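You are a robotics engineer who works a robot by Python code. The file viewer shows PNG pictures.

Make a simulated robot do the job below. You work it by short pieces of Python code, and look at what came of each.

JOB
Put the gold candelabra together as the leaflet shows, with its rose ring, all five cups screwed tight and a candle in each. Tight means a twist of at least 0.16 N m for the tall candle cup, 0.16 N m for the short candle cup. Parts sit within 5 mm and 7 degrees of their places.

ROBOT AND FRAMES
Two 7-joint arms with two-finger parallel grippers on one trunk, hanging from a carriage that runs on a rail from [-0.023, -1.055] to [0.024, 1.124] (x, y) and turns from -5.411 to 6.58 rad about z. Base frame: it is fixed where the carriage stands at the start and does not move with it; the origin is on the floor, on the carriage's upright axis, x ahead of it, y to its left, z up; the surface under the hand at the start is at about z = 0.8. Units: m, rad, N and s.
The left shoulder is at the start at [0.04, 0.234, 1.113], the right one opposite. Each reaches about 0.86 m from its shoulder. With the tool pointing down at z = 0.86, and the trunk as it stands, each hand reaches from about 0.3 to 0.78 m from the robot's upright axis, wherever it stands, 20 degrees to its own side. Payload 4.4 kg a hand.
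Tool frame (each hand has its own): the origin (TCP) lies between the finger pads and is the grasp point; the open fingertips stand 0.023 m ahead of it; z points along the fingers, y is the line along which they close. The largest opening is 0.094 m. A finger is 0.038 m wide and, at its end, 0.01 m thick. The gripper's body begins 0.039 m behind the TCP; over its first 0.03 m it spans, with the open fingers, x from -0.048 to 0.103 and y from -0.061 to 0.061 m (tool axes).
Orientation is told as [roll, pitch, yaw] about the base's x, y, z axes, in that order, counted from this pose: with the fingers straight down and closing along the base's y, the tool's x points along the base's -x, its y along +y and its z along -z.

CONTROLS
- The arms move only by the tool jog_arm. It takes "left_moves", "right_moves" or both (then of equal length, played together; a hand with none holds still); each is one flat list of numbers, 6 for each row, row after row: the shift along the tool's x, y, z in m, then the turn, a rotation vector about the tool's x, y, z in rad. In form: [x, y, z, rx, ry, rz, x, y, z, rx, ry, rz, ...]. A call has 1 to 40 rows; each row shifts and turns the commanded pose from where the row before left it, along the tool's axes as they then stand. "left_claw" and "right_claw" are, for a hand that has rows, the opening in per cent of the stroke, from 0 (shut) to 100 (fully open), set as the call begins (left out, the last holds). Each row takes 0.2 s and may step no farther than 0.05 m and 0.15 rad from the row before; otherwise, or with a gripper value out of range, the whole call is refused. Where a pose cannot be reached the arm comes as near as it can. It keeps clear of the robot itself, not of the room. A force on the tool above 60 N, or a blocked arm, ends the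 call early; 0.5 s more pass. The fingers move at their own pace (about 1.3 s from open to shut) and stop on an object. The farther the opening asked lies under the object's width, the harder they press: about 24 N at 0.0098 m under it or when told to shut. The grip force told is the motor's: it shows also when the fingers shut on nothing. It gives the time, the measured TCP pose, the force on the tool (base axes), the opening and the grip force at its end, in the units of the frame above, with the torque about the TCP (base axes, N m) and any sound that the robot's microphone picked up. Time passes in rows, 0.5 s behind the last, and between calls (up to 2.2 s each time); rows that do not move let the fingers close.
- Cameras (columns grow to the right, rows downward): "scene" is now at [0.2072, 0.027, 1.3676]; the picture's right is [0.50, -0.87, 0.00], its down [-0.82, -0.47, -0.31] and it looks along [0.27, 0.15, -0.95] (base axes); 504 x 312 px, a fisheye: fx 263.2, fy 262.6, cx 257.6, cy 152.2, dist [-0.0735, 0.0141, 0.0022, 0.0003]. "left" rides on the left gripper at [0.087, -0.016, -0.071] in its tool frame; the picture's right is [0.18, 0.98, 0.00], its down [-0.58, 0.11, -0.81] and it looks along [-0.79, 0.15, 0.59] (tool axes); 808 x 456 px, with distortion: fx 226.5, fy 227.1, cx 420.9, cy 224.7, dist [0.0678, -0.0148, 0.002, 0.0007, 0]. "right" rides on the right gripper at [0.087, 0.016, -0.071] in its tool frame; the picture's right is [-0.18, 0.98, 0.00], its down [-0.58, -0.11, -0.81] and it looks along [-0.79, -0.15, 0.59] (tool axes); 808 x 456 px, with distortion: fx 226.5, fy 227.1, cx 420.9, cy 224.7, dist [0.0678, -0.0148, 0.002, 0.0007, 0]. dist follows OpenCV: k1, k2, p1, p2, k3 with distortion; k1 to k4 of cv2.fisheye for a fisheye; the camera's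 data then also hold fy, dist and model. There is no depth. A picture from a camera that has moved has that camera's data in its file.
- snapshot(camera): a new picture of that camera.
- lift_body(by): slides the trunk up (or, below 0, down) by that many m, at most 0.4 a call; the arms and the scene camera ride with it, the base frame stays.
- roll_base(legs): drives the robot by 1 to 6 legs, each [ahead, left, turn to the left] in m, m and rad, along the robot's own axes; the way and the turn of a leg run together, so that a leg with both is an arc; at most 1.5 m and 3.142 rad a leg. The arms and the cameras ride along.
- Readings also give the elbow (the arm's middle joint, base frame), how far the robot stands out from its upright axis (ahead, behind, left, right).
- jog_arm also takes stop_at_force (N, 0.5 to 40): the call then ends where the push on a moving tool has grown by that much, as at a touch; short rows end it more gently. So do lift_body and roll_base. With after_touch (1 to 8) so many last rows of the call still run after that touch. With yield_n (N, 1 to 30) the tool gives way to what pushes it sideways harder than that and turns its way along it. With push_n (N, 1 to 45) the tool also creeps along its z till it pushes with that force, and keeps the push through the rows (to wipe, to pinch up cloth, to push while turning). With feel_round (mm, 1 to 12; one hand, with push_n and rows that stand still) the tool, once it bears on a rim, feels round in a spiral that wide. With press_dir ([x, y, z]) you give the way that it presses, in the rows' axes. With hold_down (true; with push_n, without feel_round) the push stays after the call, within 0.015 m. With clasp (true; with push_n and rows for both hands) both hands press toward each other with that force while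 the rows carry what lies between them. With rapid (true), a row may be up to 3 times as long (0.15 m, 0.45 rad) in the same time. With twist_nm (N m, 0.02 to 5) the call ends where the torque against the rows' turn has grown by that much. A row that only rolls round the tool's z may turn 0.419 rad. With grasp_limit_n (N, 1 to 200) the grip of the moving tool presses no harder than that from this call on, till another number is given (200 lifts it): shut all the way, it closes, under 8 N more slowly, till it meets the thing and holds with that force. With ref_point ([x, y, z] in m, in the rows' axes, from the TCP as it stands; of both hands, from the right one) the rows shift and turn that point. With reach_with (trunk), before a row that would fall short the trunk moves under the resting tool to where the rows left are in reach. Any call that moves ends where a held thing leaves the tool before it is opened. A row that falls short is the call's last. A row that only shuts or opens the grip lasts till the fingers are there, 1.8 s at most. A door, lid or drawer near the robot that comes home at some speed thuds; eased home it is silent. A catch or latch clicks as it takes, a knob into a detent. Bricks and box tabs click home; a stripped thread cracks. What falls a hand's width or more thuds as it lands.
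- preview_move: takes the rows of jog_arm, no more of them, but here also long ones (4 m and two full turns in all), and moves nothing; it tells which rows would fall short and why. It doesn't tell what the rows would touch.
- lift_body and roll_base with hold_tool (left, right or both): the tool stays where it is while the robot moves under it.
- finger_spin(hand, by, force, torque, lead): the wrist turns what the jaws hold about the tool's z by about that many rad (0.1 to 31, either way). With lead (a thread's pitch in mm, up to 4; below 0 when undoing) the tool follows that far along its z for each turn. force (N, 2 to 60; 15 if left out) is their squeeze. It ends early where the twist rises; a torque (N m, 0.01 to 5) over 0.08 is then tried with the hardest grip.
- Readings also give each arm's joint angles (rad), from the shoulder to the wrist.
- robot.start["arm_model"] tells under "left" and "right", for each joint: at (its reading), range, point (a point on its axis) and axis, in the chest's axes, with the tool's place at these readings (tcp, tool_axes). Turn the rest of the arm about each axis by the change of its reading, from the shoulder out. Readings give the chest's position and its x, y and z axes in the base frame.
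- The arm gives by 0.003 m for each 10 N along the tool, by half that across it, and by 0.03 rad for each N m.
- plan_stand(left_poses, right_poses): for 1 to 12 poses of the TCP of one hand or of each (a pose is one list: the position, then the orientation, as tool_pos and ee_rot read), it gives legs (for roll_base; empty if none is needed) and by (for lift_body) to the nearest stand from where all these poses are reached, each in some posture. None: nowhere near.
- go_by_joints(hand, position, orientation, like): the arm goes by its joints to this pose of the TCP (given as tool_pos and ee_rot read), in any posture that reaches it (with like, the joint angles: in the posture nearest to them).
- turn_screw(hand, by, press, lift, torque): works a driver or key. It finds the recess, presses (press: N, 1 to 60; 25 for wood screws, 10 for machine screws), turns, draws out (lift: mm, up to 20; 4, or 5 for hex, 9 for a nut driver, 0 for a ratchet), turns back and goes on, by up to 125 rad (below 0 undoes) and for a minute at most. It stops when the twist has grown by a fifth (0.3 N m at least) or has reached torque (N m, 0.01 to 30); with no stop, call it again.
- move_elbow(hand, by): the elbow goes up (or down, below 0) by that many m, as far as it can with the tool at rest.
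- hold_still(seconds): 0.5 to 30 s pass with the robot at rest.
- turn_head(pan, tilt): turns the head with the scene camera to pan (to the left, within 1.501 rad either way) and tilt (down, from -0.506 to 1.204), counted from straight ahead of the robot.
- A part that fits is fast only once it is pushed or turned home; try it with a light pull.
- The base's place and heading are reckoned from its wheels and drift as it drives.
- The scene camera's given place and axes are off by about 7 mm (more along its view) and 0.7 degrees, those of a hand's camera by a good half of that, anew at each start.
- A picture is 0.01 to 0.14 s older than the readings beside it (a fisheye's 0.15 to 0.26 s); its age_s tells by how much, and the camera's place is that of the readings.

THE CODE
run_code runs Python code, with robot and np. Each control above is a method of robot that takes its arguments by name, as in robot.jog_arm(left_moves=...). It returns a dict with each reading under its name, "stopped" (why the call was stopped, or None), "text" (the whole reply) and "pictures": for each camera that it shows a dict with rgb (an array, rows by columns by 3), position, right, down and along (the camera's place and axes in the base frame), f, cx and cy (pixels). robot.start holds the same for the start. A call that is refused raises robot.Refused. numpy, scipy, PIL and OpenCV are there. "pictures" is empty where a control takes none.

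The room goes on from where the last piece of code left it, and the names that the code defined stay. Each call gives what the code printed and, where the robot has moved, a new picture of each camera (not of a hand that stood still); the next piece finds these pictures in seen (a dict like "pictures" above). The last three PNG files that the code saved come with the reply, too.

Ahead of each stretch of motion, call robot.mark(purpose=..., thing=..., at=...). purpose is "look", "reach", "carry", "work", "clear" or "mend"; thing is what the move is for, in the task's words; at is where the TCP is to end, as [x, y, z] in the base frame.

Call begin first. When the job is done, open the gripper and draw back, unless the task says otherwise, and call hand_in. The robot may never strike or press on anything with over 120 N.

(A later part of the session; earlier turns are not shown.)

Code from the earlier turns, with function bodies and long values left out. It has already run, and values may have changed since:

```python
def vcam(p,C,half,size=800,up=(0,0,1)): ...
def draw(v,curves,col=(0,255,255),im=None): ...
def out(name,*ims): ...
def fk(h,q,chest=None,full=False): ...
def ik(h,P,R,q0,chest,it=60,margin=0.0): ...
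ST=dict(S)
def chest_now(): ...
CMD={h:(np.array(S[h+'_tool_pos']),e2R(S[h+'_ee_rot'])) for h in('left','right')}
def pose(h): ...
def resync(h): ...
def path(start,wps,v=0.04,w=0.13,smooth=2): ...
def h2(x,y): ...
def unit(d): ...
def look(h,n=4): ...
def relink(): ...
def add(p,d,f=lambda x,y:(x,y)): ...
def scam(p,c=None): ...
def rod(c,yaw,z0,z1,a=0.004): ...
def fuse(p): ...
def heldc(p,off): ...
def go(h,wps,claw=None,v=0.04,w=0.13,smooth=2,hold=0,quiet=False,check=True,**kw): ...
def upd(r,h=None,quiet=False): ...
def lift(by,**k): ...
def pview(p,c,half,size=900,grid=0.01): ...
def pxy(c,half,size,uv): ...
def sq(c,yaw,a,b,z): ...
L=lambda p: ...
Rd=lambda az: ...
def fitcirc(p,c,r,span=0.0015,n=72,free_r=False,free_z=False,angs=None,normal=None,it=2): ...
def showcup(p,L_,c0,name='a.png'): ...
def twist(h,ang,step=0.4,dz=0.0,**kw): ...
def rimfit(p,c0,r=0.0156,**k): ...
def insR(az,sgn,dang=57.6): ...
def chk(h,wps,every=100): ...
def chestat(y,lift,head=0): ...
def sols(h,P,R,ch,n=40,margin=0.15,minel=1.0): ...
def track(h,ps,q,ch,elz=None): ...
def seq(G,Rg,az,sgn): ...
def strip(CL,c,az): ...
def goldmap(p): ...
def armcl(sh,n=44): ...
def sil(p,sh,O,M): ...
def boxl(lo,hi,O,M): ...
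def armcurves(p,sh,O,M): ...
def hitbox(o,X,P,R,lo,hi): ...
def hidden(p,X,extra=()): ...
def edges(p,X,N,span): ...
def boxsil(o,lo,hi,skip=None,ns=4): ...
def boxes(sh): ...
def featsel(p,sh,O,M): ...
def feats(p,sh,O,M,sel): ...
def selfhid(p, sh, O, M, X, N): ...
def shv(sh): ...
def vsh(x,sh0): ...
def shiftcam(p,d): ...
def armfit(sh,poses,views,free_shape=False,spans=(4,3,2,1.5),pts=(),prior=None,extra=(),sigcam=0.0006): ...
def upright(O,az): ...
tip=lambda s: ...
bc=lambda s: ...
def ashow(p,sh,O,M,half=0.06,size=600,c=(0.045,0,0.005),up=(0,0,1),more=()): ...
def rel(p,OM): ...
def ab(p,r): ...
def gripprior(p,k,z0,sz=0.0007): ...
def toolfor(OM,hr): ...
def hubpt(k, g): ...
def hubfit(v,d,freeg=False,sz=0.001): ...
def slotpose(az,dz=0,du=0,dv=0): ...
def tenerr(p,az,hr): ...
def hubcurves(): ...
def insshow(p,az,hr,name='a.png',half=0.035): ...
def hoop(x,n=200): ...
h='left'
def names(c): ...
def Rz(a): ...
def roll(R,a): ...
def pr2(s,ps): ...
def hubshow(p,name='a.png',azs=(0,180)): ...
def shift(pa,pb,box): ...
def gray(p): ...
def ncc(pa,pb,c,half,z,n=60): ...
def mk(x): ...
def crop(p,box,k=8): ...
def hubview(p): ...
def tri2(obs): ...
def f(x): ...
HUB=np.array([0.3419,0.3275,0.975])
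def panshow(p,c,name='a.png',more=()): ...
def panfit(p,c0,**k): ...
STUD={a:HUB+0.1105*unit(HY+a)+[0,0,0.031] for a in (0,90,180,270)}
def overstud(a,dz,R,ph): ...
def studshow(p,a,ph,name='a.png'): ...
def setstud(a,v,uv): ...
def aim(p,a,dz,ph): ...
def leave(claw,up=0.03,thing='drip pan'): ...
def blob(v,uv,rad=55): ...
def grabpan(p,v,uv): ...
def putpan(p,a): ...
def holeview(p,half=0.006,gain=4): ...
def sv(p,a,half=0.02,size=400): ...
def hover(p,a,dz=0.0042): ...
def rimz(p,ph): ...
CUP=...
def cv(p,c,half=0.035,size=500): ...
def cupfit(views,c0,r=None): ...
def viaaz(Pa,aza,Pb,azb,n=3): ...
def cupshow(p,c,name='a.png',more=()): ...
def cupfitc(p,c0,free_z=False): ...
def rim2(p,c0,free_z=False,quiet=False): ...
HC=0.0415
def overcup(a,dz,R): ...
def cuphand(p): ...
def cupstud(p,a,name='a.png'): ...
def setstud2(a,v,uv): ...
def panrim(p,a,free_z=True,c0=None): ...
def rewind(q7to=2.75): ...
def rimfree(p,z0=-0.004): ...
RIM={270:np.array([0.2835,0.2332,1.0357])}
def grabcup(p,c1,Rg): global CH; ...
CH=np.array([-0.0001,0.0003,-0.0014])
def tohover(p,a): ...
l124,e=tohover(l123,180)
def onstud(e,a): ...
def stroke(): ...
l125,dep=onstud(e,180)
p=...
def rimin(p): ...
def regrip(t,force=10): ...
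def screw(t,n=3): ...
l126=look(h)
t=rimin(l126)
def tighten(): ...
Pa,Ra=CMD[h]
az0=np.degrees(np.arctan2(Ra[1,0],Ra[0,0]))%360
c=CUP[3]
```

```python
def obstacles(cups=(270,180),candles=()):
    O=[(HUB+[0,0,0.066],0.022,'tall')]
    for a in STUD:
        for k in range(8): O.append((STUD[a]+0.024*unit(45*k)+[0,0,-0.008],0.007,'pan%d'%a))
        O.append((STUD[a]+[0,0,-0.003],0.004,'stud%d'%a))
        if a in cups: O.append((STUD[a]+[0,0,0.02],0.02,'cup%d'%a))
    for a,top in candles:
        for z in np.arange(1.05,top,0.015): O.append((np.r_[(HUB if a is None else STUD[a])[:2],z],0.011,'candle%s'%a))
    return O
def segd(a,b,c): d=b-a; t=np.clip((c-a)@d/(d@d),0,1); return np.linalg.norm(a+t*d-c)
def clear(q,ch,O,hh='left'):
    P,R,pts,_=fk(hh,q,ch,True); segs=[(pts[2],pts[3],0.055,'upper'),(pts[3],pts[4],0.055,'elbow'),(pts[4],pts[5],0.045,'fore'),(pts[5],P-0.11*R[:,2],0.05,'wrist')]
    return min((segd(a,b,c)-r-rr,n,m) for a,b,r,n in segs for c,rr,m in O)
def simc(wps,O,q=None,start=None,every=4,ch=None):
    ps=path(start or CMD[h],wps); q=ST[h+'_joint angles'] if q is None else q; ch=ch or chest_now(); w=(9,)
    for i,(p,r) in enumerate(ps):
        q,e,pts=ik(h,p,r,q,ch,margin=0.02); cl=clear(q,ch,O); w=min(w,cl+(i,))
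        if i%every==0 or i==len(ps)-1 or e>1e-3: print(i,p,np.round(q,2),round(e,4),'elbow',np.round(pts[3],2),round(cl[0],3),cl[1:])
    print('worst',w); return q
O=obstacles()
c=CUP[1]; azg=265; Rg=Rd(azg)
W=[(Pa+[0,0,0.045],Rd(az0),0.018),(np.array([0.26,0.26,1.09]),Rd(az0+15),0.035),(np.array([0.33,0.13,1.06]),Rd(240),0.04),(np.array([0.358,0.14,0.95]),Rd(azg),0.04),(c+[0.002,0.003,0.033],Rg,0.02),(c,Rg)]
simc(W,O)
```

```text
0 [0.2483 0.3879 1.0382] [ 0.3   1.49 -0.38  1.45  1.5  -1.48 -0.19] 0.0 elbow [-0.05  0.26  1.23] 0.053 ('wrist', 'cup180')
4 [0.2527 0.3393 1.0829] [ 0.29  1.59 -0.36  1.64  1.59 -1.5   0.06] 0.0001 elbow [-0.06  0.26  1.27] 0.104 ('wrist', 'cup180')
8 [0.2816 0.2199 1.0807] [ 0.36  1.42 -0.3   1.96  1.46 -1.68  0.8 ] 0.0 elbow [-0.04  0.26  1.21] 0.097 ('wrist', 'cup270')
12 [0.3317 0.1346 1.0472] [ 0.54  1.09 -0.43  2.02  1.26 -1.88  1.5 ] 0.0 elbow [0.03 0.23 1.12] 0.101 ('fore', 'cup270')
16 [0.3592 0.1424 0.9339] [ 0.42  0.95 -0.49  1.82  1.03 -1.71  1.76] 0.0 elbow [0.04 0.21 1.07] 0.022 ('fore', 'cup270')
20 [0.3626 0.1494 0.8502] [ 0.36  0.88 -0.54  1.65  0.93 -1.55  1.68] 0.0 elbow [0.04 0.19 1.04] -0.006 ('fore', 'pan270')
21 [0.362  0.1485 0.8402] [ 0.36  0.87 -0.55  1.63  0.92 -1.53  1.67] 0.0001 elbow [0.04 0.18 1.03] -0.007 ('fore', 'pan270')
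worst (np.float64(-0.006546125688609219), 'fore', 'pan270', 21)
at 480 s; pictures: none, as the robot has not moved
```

```python
def nullscan(P,R,q,ch,O,n=40,step=0.08,pr=True):
    res=[]
    q,e,_=ik(h,P,R,q,ch,margin=0.02)
    for sg in (1,-1):
        qq=q.copy(); prev=None
        for k in range(n):
            P_,R_,pts,axs=fk(h,qq,ch,True); J=np.r_[np.cross(axs,P_-pts).T,axs.T]; nv=np.linalg.svd(J)[2][-1]
            if prev is None: nv=nv*sg
            elif nv@prev<0: nv=-nv
            prev=nv; q2,e,pts=ik(h,P,R,qq+step*nv,ch,margin=0.02)
            if e>1e-3 or np.linalg.norm(q2-qq)<0.02: break
            qq=q2; res.append((sg*(k+1),qq.copy(),pts[3],clear(qq,ch,O)))
    res.sort(key=lambda x:x[0])
    if pr:
        for k,qq,el,cl in res[::4]: print(k,np.round(qq,2),np.round(el,2),round(cl[0],3),cl[1:])
    return res
res=nullscan(CUP[1],Rd(265),[0.36,0.87,-0.55,1.63,0.92,-1.53,1.67],chest_now(),O)
for y,lf,hd in ((-0.45,0.15,12),(-0.35,0.15,-10),(-0.45,0.15,0),(-0.35,0.25,12),(0,0.2,0),(-0.15,0.2,0)):
    ch=chestat(y,lf,hd); r_=nullscan(CUP[1],Rd(265),[0.9,0.87,-1.2,1.63,0.92,-1.3,1.67],ch,O,pr=False)
    print((y,lf,hd),[(round(x[2][2],2),round(x[3][0],3)) for x in r_[::6]])
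```

```text
-40 [ 0.68 -0.33  1.09  1.63 -0.75 -1.68  0.24] [ 0.24 -0.15  0.99] 0.033 ('wrist', 'pan270')
-36 [ 0.56 -0.26  0.91  1.63 -0.6  -1.78  0.36] [ 0.21 -0.14  0.96] 0.033 ('wrist', 'pan270')
-32 [ 0.46 -0.16  0.74  1.63 -0.43 -1.86  0.5 ] [ 0.17 -0.11  0.94] 0.033 ('wrist', 'pan270')
-28 [ 0.37 -0.05  0.58  1.63 -0.26 -1.91  0.66] [ 0.14 -0.08  0.92] 0.033 ('wrist', 'pan270')
-24 [ 0.3   0.07  0.43  1.63 -0.07 -1.93  0.82] [ 0.11 -0.04  0.92] 0.033 ('wrist', 'pan270')
-20 [ 0.26  0.2   0.29  1.63  0.12 -1.93  0.99] [ 0.09 -0.01  0.92] 0.033 ('wrist', 'pan270')
-16 [ 0.22  0.33  0.15  1.63  0.3  -1.9   1.15] [0.06 0.04 0.93] 0.031 ('fore', 'pan270')
-12 [ 0.21  0.47 -0.    1.63  0.48 -1.84  1.31] [0.05 0.08 0.94] 0.021 ('fore', 'pan270')
-8 [ 0.23  0.62 -0.16  1.63  0.65 -1.75  1.45] [0.04 0.12 0.97] 0.011 ('fore', 'pan270')
-4 [ 0.27  0.75 -0.35  1.63  0.79 -1.64  1.57] [0.03 0.15 1.  ] 0.001 ('fore', 'pan270')
1 [ 0.38  0.9  -0.6   1.63  0.95 -1.5   1.69] [0.04 0.19 1.04] -0.008 ('fore', 'pan270')
5 [ 0.51  0.99 -0.83  1.63  1.05 -1.39  1.76] [0.05 0.21 1.08] -0.01 ('fore', 'pan270')
9 [ 0.66  1.04 -1.07  1.63  1.13 -1.29  1.82] [0.06 0.22 1.1 ] -0.011 ('fore', 'cup270')
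13 [ 0.83  1.08 -1.31  1.63  1.19 -1.2   1.86] [0.07 0.23 1.13] -0.013 ('fore', 'cup270')
17 [ 1.01  1.09 -1.55  1.63  1.26 -1.11  1.89] [0.09 0.24 1.16] -0.012 ('fore', 'cup270')
21 [ 1.18  1.08 -1.8   1.63  1.32 -1.02  1.92] [0.1  0.24 1.18] -0.009 ('fore', 'cup270')
25 [ 1.35  1.05 -2.04  1.63  1.39 -0.93  1.95] [0.12 0.24 1.2 ] -0.004 ('fore', 'cup270')
29 [ 1.5   1.   -2.28  1.63  1.46 -0.82  1.97] [0.14 0.23 1.23] 0.004 ('fore', 'cup270')
33 [ 1.64  0.91 -2.5   1.63  1.56 -0.69  1.98] [0.17 0.22 1.25] 0.013 ('fore', 'cup270')
(-0.45, 0.15, 12) [(np.float64(0.96), np.float64(0.033)), (np.float64(0.95), np.float64(0.033)), (np.float64(0.95), np.float64(0.033)), (np.float64(0.97), np.float64(0.032)), (np.float64(1.01), np.float64(0.023)), (np.float64(1.06), np.float64(0.015)), (np.float64(1.1), np.float64(0.013)), (np.float64(1.14), np.float64(0.016)), (np.float64(1.17), np.float64(0.017)), (np.float64(1.21), np.float64(0.02)), (np.float64(1.24), np.float64(0.027))]
(-0.35, 0.15, -10) [(np.float64(1.33), np.float64(0.033)), (np.float64(1.33), np.float64(0.033)), (np.float64(1.31), np.float64(0.033)), (np.float64(1.26), np.float64(0.013)), (np.float64(1.24), np.float64(0.006)), (np.float64(1.24), np.float64(0.005)), (np.float64(1.24), np.float64(0.005)), (np.float64(1.24), np.float64(0.005)), (np.float64(1.24), np.float64(0.005)), (np.float64(1.24), np.float64(0.005)), (np.float64(1.24), np.float64(0.005)), (np.float64(1.24), np.float64(0.004)), (np.float64(1.24), np.float64(0.004)), (np.float64(1.24), np.float64(0.004))]
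(-0.45, 0.15, 0) [(np.float64(0.93), np.float64(0.033)), (np.float64(0.95), np.float64(0.033)), (np.float64(0.98), np.float64(0.028)), (np.float64(1.04), np.float64(0.017)), (np.float64(1.1), np.float64(0.013)), (np.float64(1.15), np.float64(0.014)), (np.float64(1.17), np.float64(0.015)), (np.float64(1.19), np.float64(0.016)), (np.float64(1.21), np.float64(0.018)), (np.float64(1.22), np.float64(0.02)), (np.float64(1.24), np.float64(0.024))]
(-0.35, 0.25, 12) [(np.float64(1.03), np.float64(0.033)), (np.float64(1.01), np.float64(0.033)), (np.float64(1.01), np.float64(0.033)), (np.float64(1.03), np.float64(0.028)), (np.float64(1.06), np.float64(0.016)), (np.float64(1.1), np.float64(0.008)), (np.float64(1.14), np.float64(0.004)), (np.float64(1.18), np.float64(0.002)), (np.float64(1.22), np.float64(0.006)), (np.float64(1.25), np.float64(0.014)), (np.float64(1.28), np.float64(0.026))]
(0, 0.2, 0) [(np.float64(0.97), np.float64(0.023)), (np.float64(0.94), np.float64(0.007)), (np.float64(0.94), np.float64(-0.013)), (np.float64(0.95), np.float64(-0.032)), (np.float64(0.98), np.float64(-0.043)), (np.float64(1.02), np.float64(-0.055)), (np.float64(1.07), np.float64(-0.038)), (np.float64(1.12), np.float64(-0.045))]
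(-0.15, 0.2, 0) [(np.float64(1.27), np.float64(0.025)), (np.float64(1.23), np.float64(0.007)), (np.float64(1.19), np.float64(-0.011)), (np.float64(1.16), np.float64(-0.028)), (np.float64(1.11), np.float64(-0.05)), (np.float64(1.07), np.float64(-0.057)), (np.float64(1.02), np.float64(-0.048)), (np.float64(0.98), np.float64(-0.023)), (np.float64(0.95), np.float64(0.001)), (np.float64(0.94), np.float64(0.021)), (np.float64(0.94), np.float64(0.033))]
at 480 s; pictures: none, as the robot has not moved
```

```python
sc=scam(look('scene'))
P_,R_,pts,_=fk(h,ST['left_joint angles'],chest_now(),True)
v=vcam(sc,(pts[3]+pts[5])/2,0.25,1000)
def caps(v,a,b,r):
    d=(b-a)/np.linalg.norm(b-a); n=np.cross(d,(a+b)/2-v['position']); n/=np.linalg.norm(n); return np.array([a+n*r,b+n*r,b-n*r,a-n*r,a+n*r])
out('a.png',draw(v,[caps(v,pts[2],pts[3],0.055),caps(v,pts[3],pts[4],0.055),caps(v,pts[4],pts[5],0.045),caps(v,pts[5],P_-0.11*R_[:,2],0.05)]))
print(np.round(pts,3))
```

```text
[[-0.001 -0.181  1.263]
 [-0.016 -0.11   1.263]
 [-0.036  0.     1.253]
 [-0.052  0.263  1.229]
 [ 0.037  0.323  1.217]
 [ 0.248  0.387  1.195]
 [ 0.248  0.387  1.14 ]]
at 480 s; pictures: a.png
```

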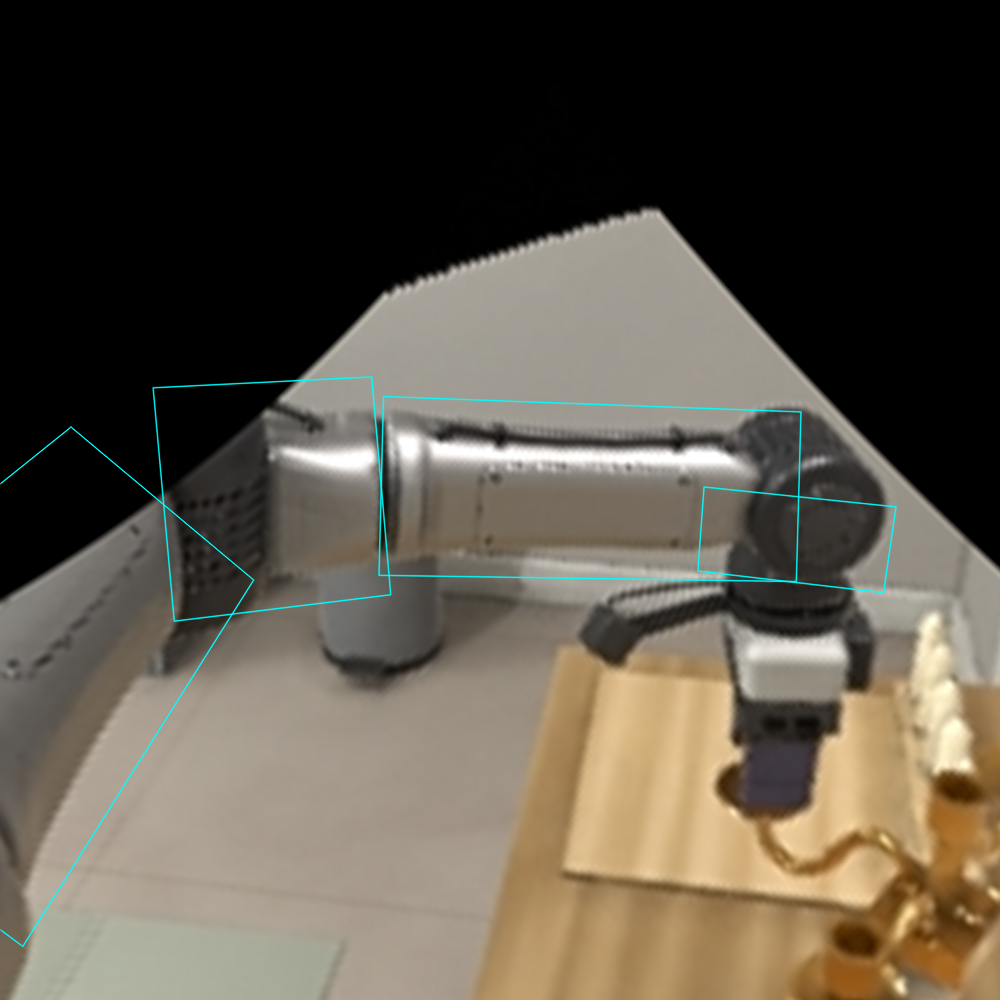

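```python
Pa,Ra=CMD[h]; c=CUP[1]; Rg=Rd(265)
robot.mark(purpose='clear',thing='short candle cup',at=list(map(float,Pa+[0,0,0.045])))
go(h,[(Pa+[0,0,0.045],Rd(az0),0.018)],claw=52,smooth=0,quiet=True)
robot.mark(purpose='reach',thing='short candle cup',at=list(map(float,c)))
go(h,[(np.array([0.26,0.26,1.09]),Rd(az0+15),0.035),(np.array([0.335,0.13,1.05]),Rd(240),0.04),(np.array([0.361,0.146,0.935]),Rg,0.03)],w=0.145)
print(ST['left_elbow'],clear(ST['left_joint angles'],chest_now(),O))
res=nullscan(*CMD[h],ST['left_joint angles'],chest_now(),O,n=16)
l128=look(h); c1=rim2(l128,c); cupshow(l128,c1)
```

```text
t 484.3  chest z 1.2632
  left [0.361, 0.147, 0.9347] [-0.001, -0.001, 1.487] F [0.2, -0.1, 0.3] T [0.02, 0.0, -0.02] w 0.049 0.1 q [ 0.5   1.02 -0.62  1.8   1.1  -1.64  1.8 ]
  err [-0.   1.  -0.3] [ 0.0009 -0.0011  0.0035]
[0.0409, 0.2183, 1.0896] (np.float64(0.023018663670616713), 'fore', 'cup270')
-12 [ 0.3   0.63 -0.07  1.8   0.7  -2.01  1.49] [0.06 0.13 0.98] 0.027 ('fore', 'cup270')
-8 [ 0.32  0.77 -0.23  1.8   0.86 -1.89  1.62] [0.05 0.17 1.01] 0.021 ('fore', 'cup270')
-4 [ 0.39  0.91 -0.41  1.8   0.99 -1.76  1.72] [0.04 0.2  1.05] 0.02 ('fore', 'cup270')
1 [ 0.54  1.04 -0.68  1.8   1.12 -1.6   1.81] [0.04 0.22 1.1 ] 0.025 ('fore', 'cup270')
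5 [ 0.69  1.12 -0.91  1.8   1.2  -1.5   1.85] [0.05 0.24 1.13] 0.031 ('fore', 'cup270')
9 [ 0.87  1.16 -1.15  1.8   1.26 -1.41  1.89] [0.06 0.24 1.16] 0.036 ('fore', 'cup270')
13 [ 1.05  1.18 -1.39  1.8   1.31 -1.33  1.91] [0.06 0.25 1.18] 0.042 ('fore', 'cup270')
left pic 161 tool-cmd [-0.   1.  -0.3] cam-cmd [ 0.8 -0.1 -0. ] fk-cmd [ 0.1  0.6 -0.5]
rim in tool [-4.2  0.8 94.6] [-4.1  0.4 94.6] 0.07 0.27 [0.3613 0.1508 0.8402]
at 484 s; pictures: scene, left, a.png
```

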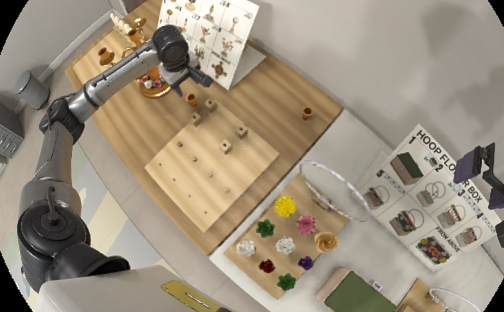

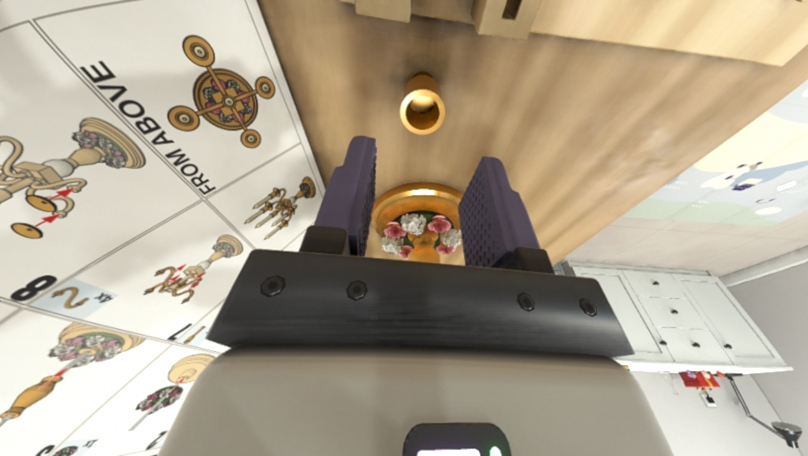

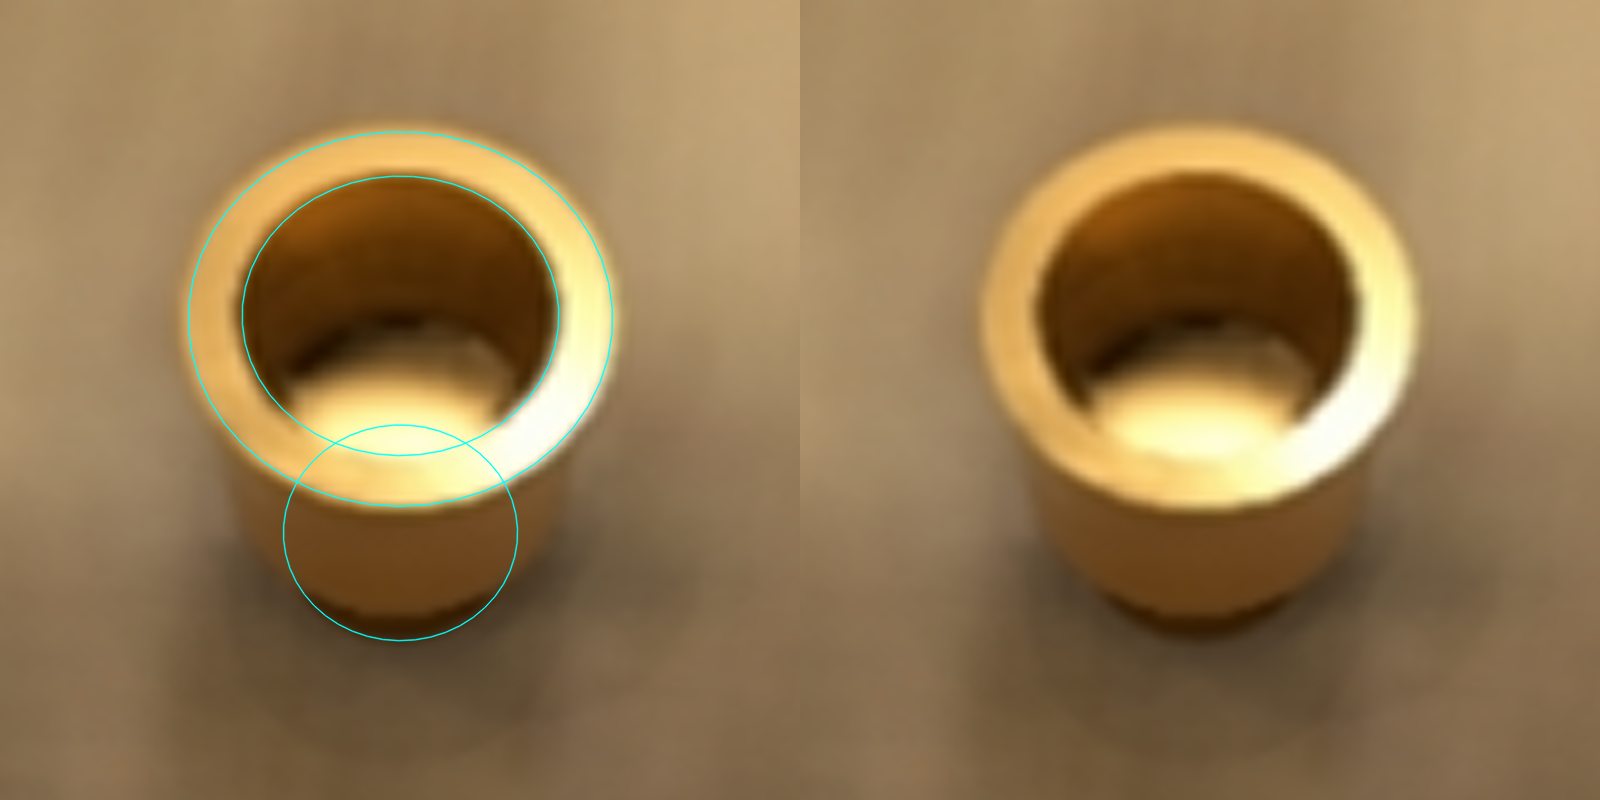

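```python
r=upd(robot.move_elbow(hand='left',by=-0.10),h)
print(ST['left_elbow'],clear(ST['left_joint angles'],chest_now(),O), np.round(1000*(pose(h)[0]-CMD[h][0]),1))
c1=np.array([0.3613,0.1498,0.8402])
simc([(c1+[0,0,0.035],Rg,0.015),(c1,Rg,0.01)],O,every=2)
```

```text
t 485.7  chest z 1.2631
  left [0.3611, 0.1469, 0.9348] [0.0, -0.002, 1.483] F [-0.4, 0.3, 0.7] T [0.03, 0.0, -0.02] w 0.049 0.0 q [ 0.3   0.67 -0.11  1.8   0.74 -1.98  1.53]
[0.0519, 0.1393, 0.9916] (np.float64(0.0244287735320035), 'fore', 'cup270') [ 0.1  0.9 -0.2]
0 [0.361  0.1462 0.9313] [ 0.3   0.67 -0.11  1.8   0.74 -1.97  1.53] 0.0 elbow [0.05 0.14 0.99] 0.024 ('fore', 'cup270')
2 [0.3611 0.1478 0.907 ] [ 0.27  0.66 -0.13  1.76  0.71 -1.91  1.5 ] 0.0 elbow [0.05 0.13 0.98] 0.019 ('fore', 'cup270')
4 [0.3613 0.1494 0.8796] [ 0.25  0.64 -0.14  1.71  0.69 -1.84  1.48] 0.0 elbow [0.04 0.13 0.98] 0.011 ('fore', 'pan270')
6 [0.3613 0.1498 0.8589] [ 0.24  0.63 -0.15  1.67  0.67 -1.79  1.46] 0.0001 elbow [0.04 0.12 0.97] 0.008 ('fore', 'pan270')
8 [0.3613 0.1498 0.8427] [ 0.23  0.62 -0.16  1.64  0.65 -1.75  1.45] 0.0001 elbow [0.04 0.12 0.97] 0.009 ('fore', 'pan270')
9 [0.3613 0.1498 0.8402] [ 0.23  0.62 -0.17  1.63  0.65 -1.75  1.45] 0.0 elbow [0.04 0.12 0.97] 0.009 ('fore', 'pan270')
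worst (np.float64(0.008437519915944484), 'fore', 'pan270', 6)
at 486 s; pictures: scene
```

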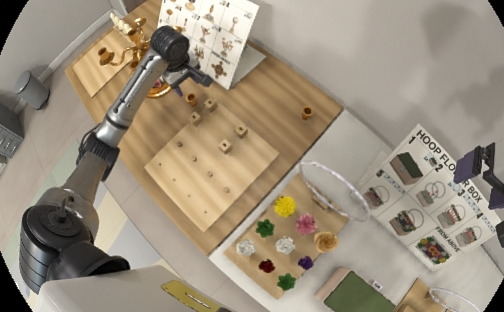

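```python
go(h,[(c1+[0,-0.0005,0.04],Rg,0.015)],hold=1)
print(ST['left_elbow'],clear(ST['left_joint angles'],chest_now(),O))
simc([(c1,Rg,0.01)],O,every=2)
l129=look(h); c1=rim2(l129,c1); rim2(l129,c1,True)
sc=scam(look('scene')); out('a.png',vcam(sc,[0.29,0.2,1.0],0.12,800))
```

```text
t 487.5  chest z 1.2629
  left [0.3621, 0.1476, 0.8807] [-0.002, -0.002, 1.483] F [-0.1, -0.4, -0.8] T [-0.01, 0.0, 0.01] w 0.049 0.0 q [ 0.29  0.77 -0.29  1.71  0.82 -1.74  1.59]
  err [ 0.8 -1.7  0.5] [ 0.0018 -0.0022 -0.0005]
[0.0381, 0.1619, 1.007] (np.float64(0.007259515980612619), 'fore', 'pan270')
0 [0.3613 0.1493 0.8781] [ 0.28  0.77 -0.29  1.71  0.82 -1.74  1.59] 0.0 elbow [0.04 0.16 1.01] 0.007 ('fore', 'pan270')
2 [0.3613 0.1495 0.8642] [ 0.27  0.76 -0.3   1.68  0.8  -1.71  1.57] 0.0001 elbow [0.04 0.16 1.  ] 0.003 ('fore', 'pan270')
4 [0.3613 0.1497 0.8482] [ 0.27  0.74 -0.31  1.65  0.78 -1.67  1.56] 0.0001 elbow [0.03 0.15 1.  ] 0.001 ('fore', 'pan270')
6 [0.3613 0.1498 0.8402] [ 0.26  0.74 -0.32  1.63  0.78 -1.66  1.55] 0.0 elbow [0.03 0.15 1.  ] 0.001 ('fore', 'pan270')
worst (np.float64(0.0008782181298176905), 'fore', 'pan270', 4)
left pic 162 tool-cmd [ 0.8 -1.7  0.5] cam-cmd [ 0.7 -0.5  0.1] fk-cmd [1.2 0.  0.2]
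rim in tool [-0.8  0.6 40.3] [-0.7  0.7 40.3] 0.06 0.13 [0.3615 0.1491 0.8402]
rim in tool [-0.5  0.5 39.8] [ 0.3  0.3 39. ] 0.04 0.04 [0.3617 0.1484 0.8411]
at 487 s; pictures: scene, left, a.png
```

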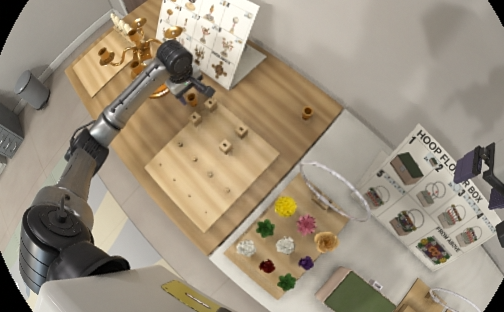

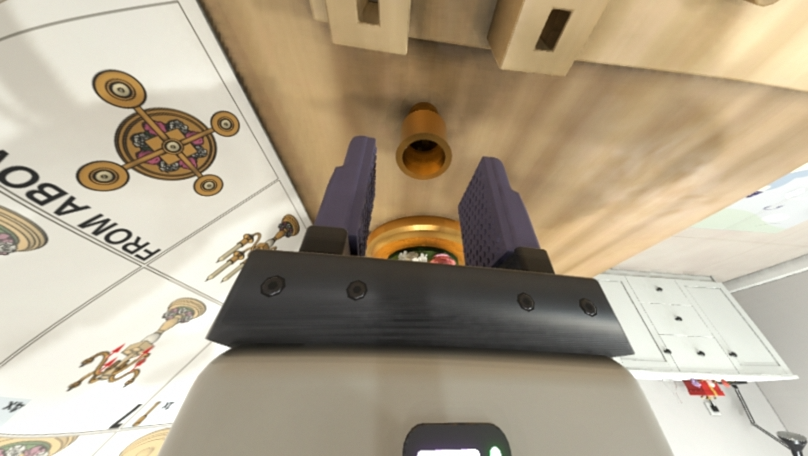

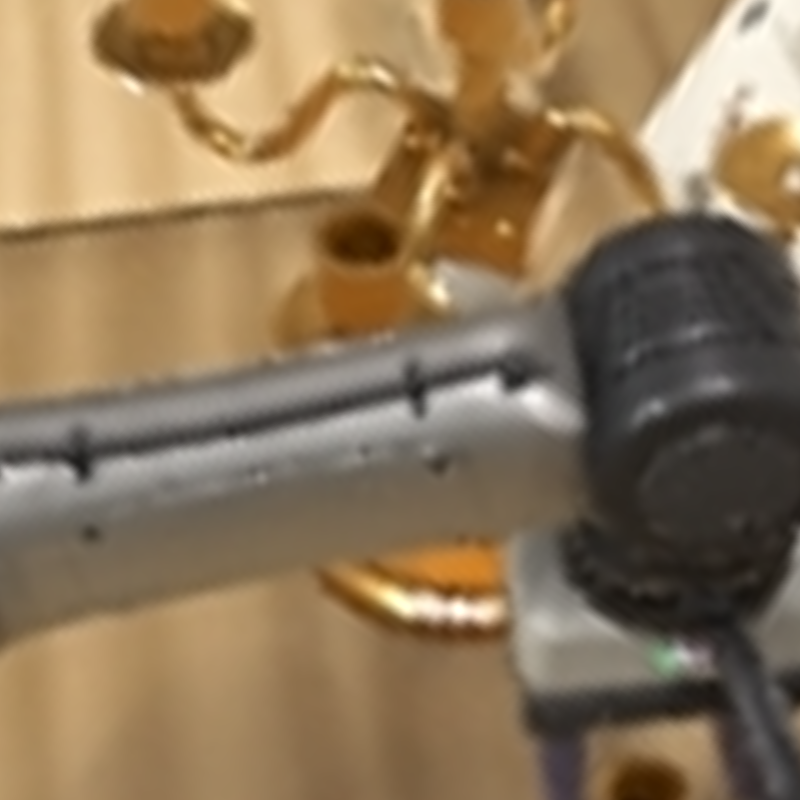

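```python
r=upd(robot.move_elbow(hand='left',by=-0.055),h)
print(ST['left_elbow'],clear(ST['left_joint angles'],chest_now(),O))
comp=CMD[h][0]-l129['P']; cc=c1+[0.0001,-0.0004,0]
go(h,[(cc+comp+[0,0,0.012],Rg,0.016),(cc+comp+[0,0,0.0005],Rg,0.01)],claw=44)
print(ST['left_elbow'],clear(ST['left_joint angles'],chest_now(),O))
l130=look(h); CH=np.array([0,0,0.]); t=rimin(l130)
```

```text
t 488.6  chest z 1.2623
  left [0.3616, 0.1494, 0.88] [0.0, -0.002, 1.483] F [-0.3, 0.4, -0.8] T [-0.03, -0.04, -0.02] w 0.049 0.1 q [ 0.24  0.54 -0.02  1.71  0.56 -1.92  1.38]
[0.0519, 0.0997, 0.9559] (np.float64(0.017068910940497665), 'fore', 'pan270')
t 490.0  chest z 1.2625
  left [0.3605, 0.1492, 0.8393] [0.0, -0.002, 1.483] F [0.3, -0.4, 0.3] T [0.0, 0.0, 0.03] w 0.0418 0.0 q [ 0.21  0.56 -0.08  1.63  0.57 -1.79  1.39]
  err [-0.4 -0.6 -1.1] [ 0.002  -0.0002 -0.0005]
[0.0385, 0.1027, 0.9584] (np.float64(0.013890235234703223), 'fore', 'pan270')
left pic 164 tool-cmd [-0.4 -0.6 -1.1] cam-cmd [ 0.3 -1.2 -0.1] fk-cmd [-0.4  0.8 -0.5]
rim in tool [ 0.2 -0.9 -0.4] [ 0.9 -1.1 -0.9] 0.05 0.04 world [0.3618 0.1483 0.8404]
at 490 s; pictures: scene, left
```

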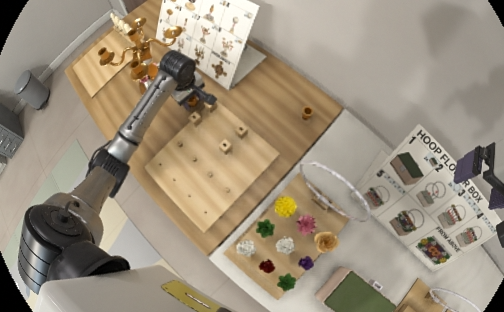

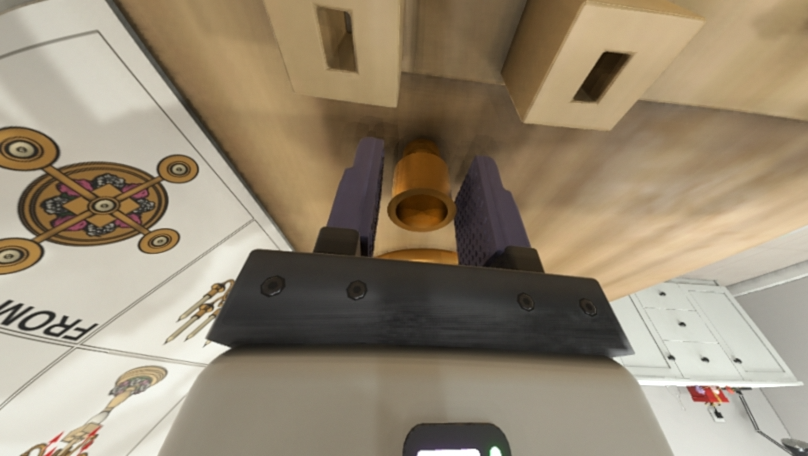

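```python
Pa,Ra=CMD[h]
go(h,[(Pa-0.001*Ra[:,1],Ra,0.002)],smooth=0,claw=0,hold=4,grasp_limit_n=15,quiet=True)
print(ST['left_gripper_width']); assert 0.026<ST['left_gripper_width']<0.033
CH=np.array([0.0005,0.0002,-0.0007])
Pa,Ra=CMD[h]; Rs=Rd(342); Ph=overcup(0,0.022,Rs)
W=[(Pa+[0,-0.002,0.02],Ra,0.012),(Pa+[0.003,-0.022,0.075],Ra,0.025),(np.array([0.385,0.125,1.0]),Rd(285),0.035),(np.array([0.42,0.20,1.085]),Rd(325),0.035),(Ph+[-0.004,-0.012,0.014],Rs,0.025),(Ph+[0.001,0.002,0],Rs,0.01)]
q=simc(W,O,every=3)
robot.mark(purpose='carry',thing='short candle cup',at=list(map(float,overcup(0,-0.007,Rs))))
go(h,W,hold=1)
print(ST['left_elbow'],clear(ST['left_joint angles'],chest_now(),O))
l131=look(h); print(rimin(l131)); va,vb=cupstud(l131,0); pr0=panrim(l131,0); pr0f=panrim(l131,0,False)
```

```text
0.0295
0 [0.3619 0.1494 0.8435] [ 0.22  0.56 -0.09  1.64  0.58 -1.8   1.39] 0.0 elbow [0.04 0.1  0.96] 0.014 ('fore', 'pan270')
3 [0.3635 0.1371 0.8896] [ 0.25  0.56 -0.07  1.75  0.61 -1.93  1.44] 0.0 elbow [0.05 0.11 0.96] 0.027 ('fore', 'pan270')
6 [0.3785 0.1259 0.9726] [ 0.46  0.82 -0.36  1.83  0.96 -1.92  1.98] 0.0 elbow [0.07 0.18 1.04] 0.036 ('fore', 'cup270')
9 [0.3984 0.1536 1.0324] [ 0.64  0.87 -0.4   1.76  1.05 -1.99  2.33] 0.0 elbow [0.1  0.2  1.08] 0.045 ('elbow', 'cup270')
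12 [0.4173 0.1953 1.077 ] [ 0.82  0.92 -0.49  1.61  1.12 -1.99  2.63] 0.0 elbow [0.11 0.21 1.12] 0.067 ('elbow', 'cup270')
15 [0.4327 0.2559 1.0793] [ 0.9   0.91 -0.49  1.39  1.05 -1.96  2.75] 0.0 elbow [0.13 0.21 1.13] 0.07 ('elbow', 'cup270')
18 [0.4381 0.2729 1.067 ] [ 0.91  0.9  -0.5   1.31  1.02 -1.92  2.71] 0.0 elbow [0.13 0.21 1.13] 0.065 ('elbow', 'cup270')
worst (np.float64(0.014431202300732214), 'fore', 'pan270', 0)
t 496.2  chest z 1.2624
  left [0.4381, 0.273, 1.0672] [-0.004, 0.005, 2.827] F [0.3, -0.5, -0.5] T [-0.04, -0.01, 0.0] w 0.0295 14.0 q [ 0.96  0.94 -0.62  1.31  1.1  -1.86  2.74]
  err [0.  0.1 0.2] [ 0.0023 -0.006  -0.0004]
[0.1254, 0.2178, 1.1451] (np.float64(0.0783652288673043), 'elbow', 'cup270')
left pic 165 tool-cmd [0.  0.1 0.2] cam-cmd [-0.3  0.8 -0.9] fk-cmd [1.6 0.5 1.1]
rim in tool [ 0.4  0.2 -0.1] [ 1.   0.  -0.6] 0.07 0.17 world [0.4386 0.273  1.067 ]
[ 0.0007  0.0001 -0.0004]
foot - stud mm [ 1.1  2.5 21.7] in tool [  0.4  -2.8 -21.7]
pan rim - stud [-1.   1.1 -7.2] 0.06
pan rim - stud [-0.7  1.1 -6.2] 0.07
at 496 s; pictures: scene, left, a.png
```

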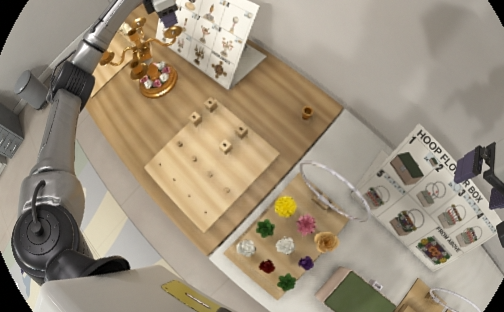

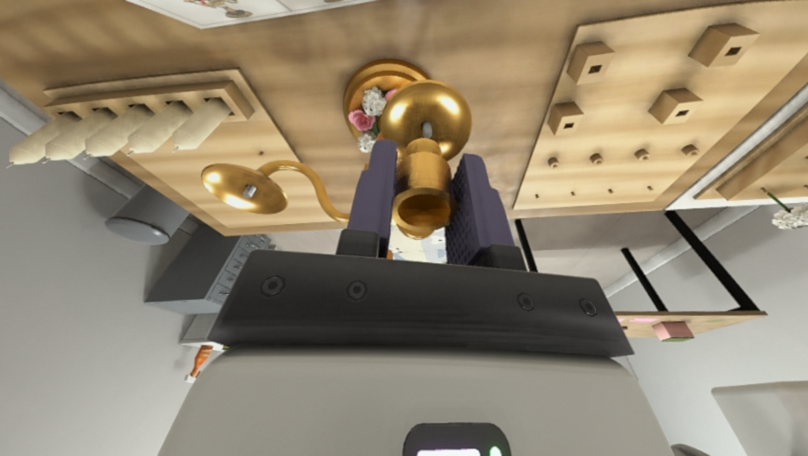

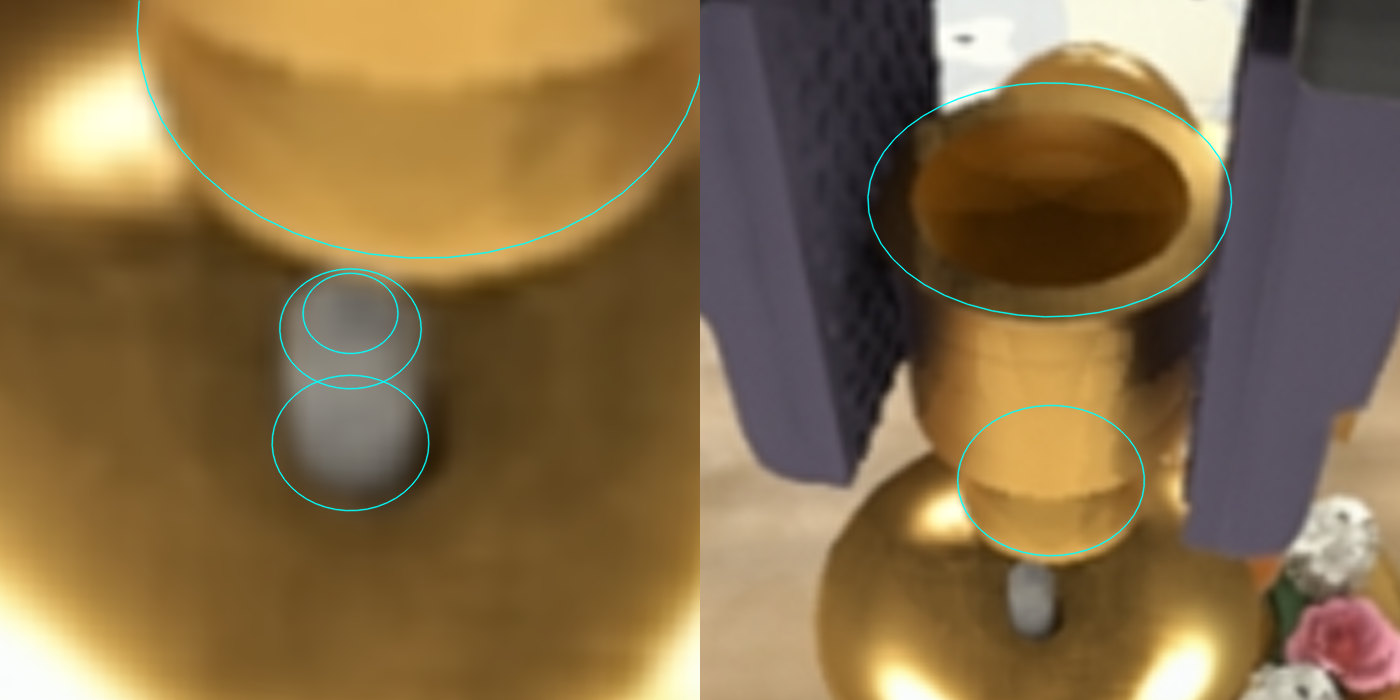

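```python
CH=np.array([0.0014,0.0,-0.0004])
setstud2(0,va,(353,436))
pr0=panrim(l131,0); pr0f=panrim(l131,0,False); o0,o0f=pr0-STUD[0],pr0f-STUD[0]
l132,e=tohover(l131,0)
```

```text
stud 0 [0.4372 0.2707 1.0042] moved [-0.3  0.2  0. ]
pan rim - stud [-0.7  0.9 -7.2] 0.07
pan rim - stud [-0.4  0.9 -6.2] 0.09
left pic 166 tool-cmd [-0.8 -0.1  1.4] cam-cmd [-0.9  1.2  0.5] fk-cmd [0.2 0.8 0.4]
foot - stud mm [-0.7  0.1  3.8] in tool [-0.7  0.1 -3.8]
pan rim - stud [-0.5  1.5 -5.6] 0.05
pan rim - stud [-0.7  1.5 -6.2] 0.07
stud by pan - foot [ 0.7  0.5 -3. ]
at 498 s; pictures: scene, left, a.png
```

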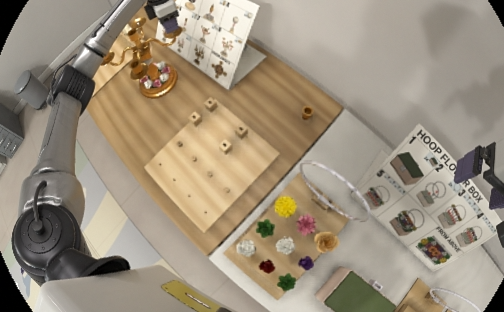

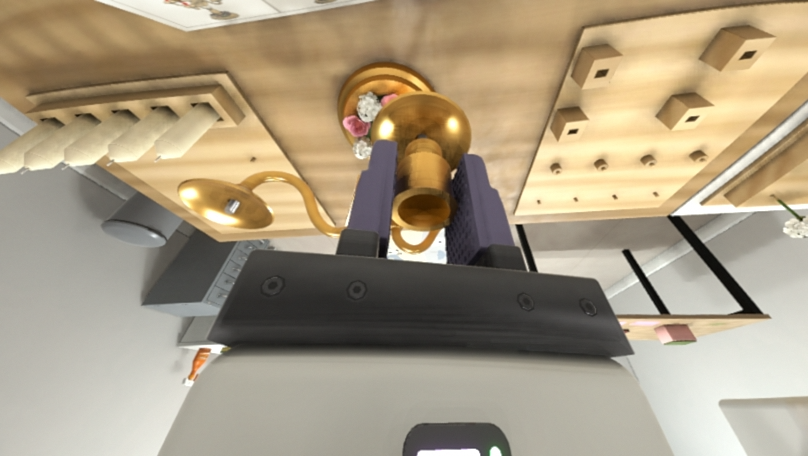

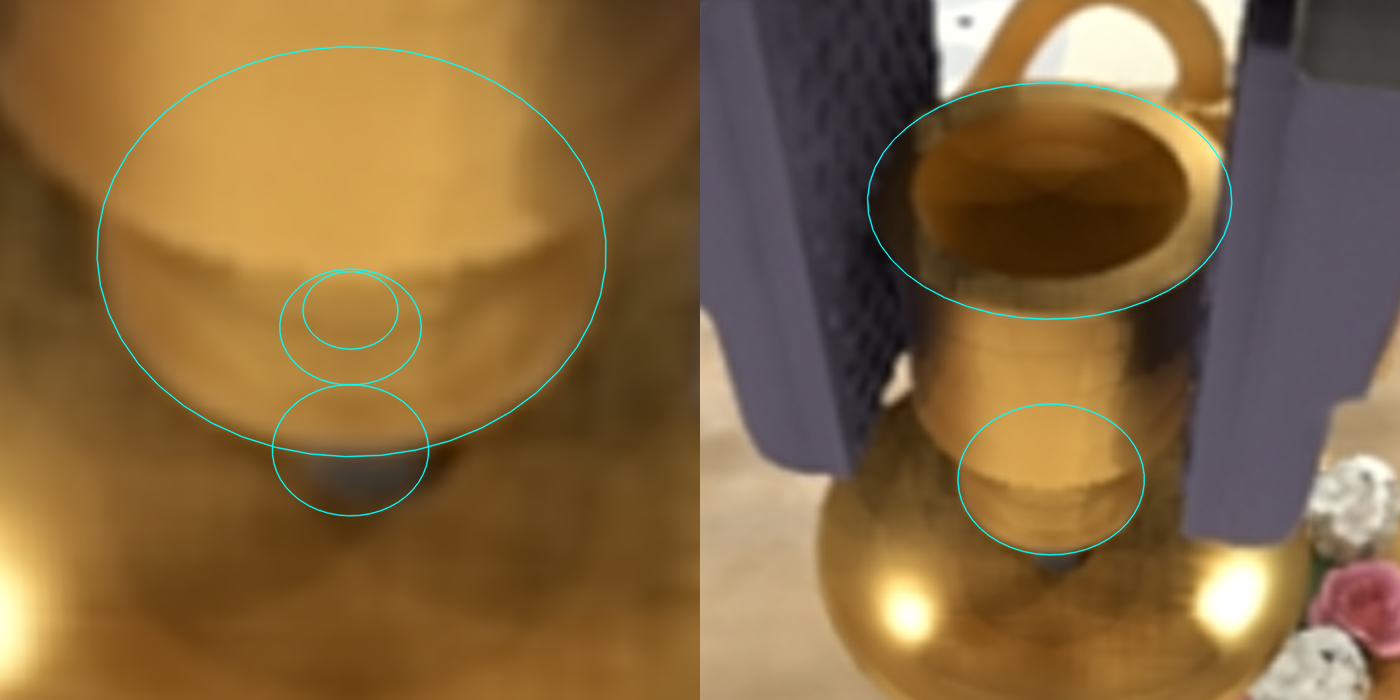

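```python
CH=np.array([0.001,0.0,-0.0004])
e=e+0.0003*l132['R'][:,0]
l133,dep=onstud(e,0)
if dep>0.005:
    robot.mark(purpose='work',thing='short candle cup',at=list(map(float,CMD[h][0]-[0,0,0.003])))
    r=stroke()
    if not r['stopped']:
        p,t=rewind(); cupshow(p,heldc(p,t))
```

```text
t 500.0 STOP stopped in row 8 (left hand): the force on the tool changed by as much as was asked; the commanded pose now li chest z 1.2624
  left [0.4368, 0.2705, 1.0376] [-0.006, 0.006, 2.827] F [-1.2, 0.7, 0.2] T [-0.02, -0.02, -0.03] w 0.0295 13.6 q [ 0.9   0.94 -0.61  1.31  1.09 -1.81  2.74]
  err [ 0.2 -0.4  0. ] [ 0.0039 -0.0076 -0.0004]
left pic 167 tool-cmd [ 0.2 -0.4  0. ] cam-cmd [-0.4 -0.6 -0.7] fk-cmd [1.  0.3 0.7]
foot below tip mm 8.0
t 504.0  chest z 1.2624
  left [0.437, 0.2705, 1.0366] [-0.003, -0.002, -2.715] F [-2.0, 0.5, 0.5] T [0.05, 0.08, 0.02] w 0.0295 9.9 q [ 1.08  1.04 -0.98  1.3   1.29 -1.66 -2.74]
t 508.3  chest z 1.2626
  left [0.4372, 0.2705, 1.0363] [0.004, 0.002, 2.775] F [-0.2, -0.4, 0.4] T [0.02, -0.01, 0.0] w 0.0397 0.1 q [ 0.83  0.86 -0.44  1.3   0.96 -1.89  2.63]
left pic 168 tool-cmd [ 0.6 -0.4 -0.3] cam-cmd [ 0.1 -0.3 -1.1] fk-cmd [ 1.1  1.3 -0.3]
rim in tool [-0.8  0.7 -0.8] [ 0.9  0.3 -2.2] 0.05 0.11 world [0.4368 0.2701 1.0374]
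at 508 s; pictures: scene, left, a.png
```

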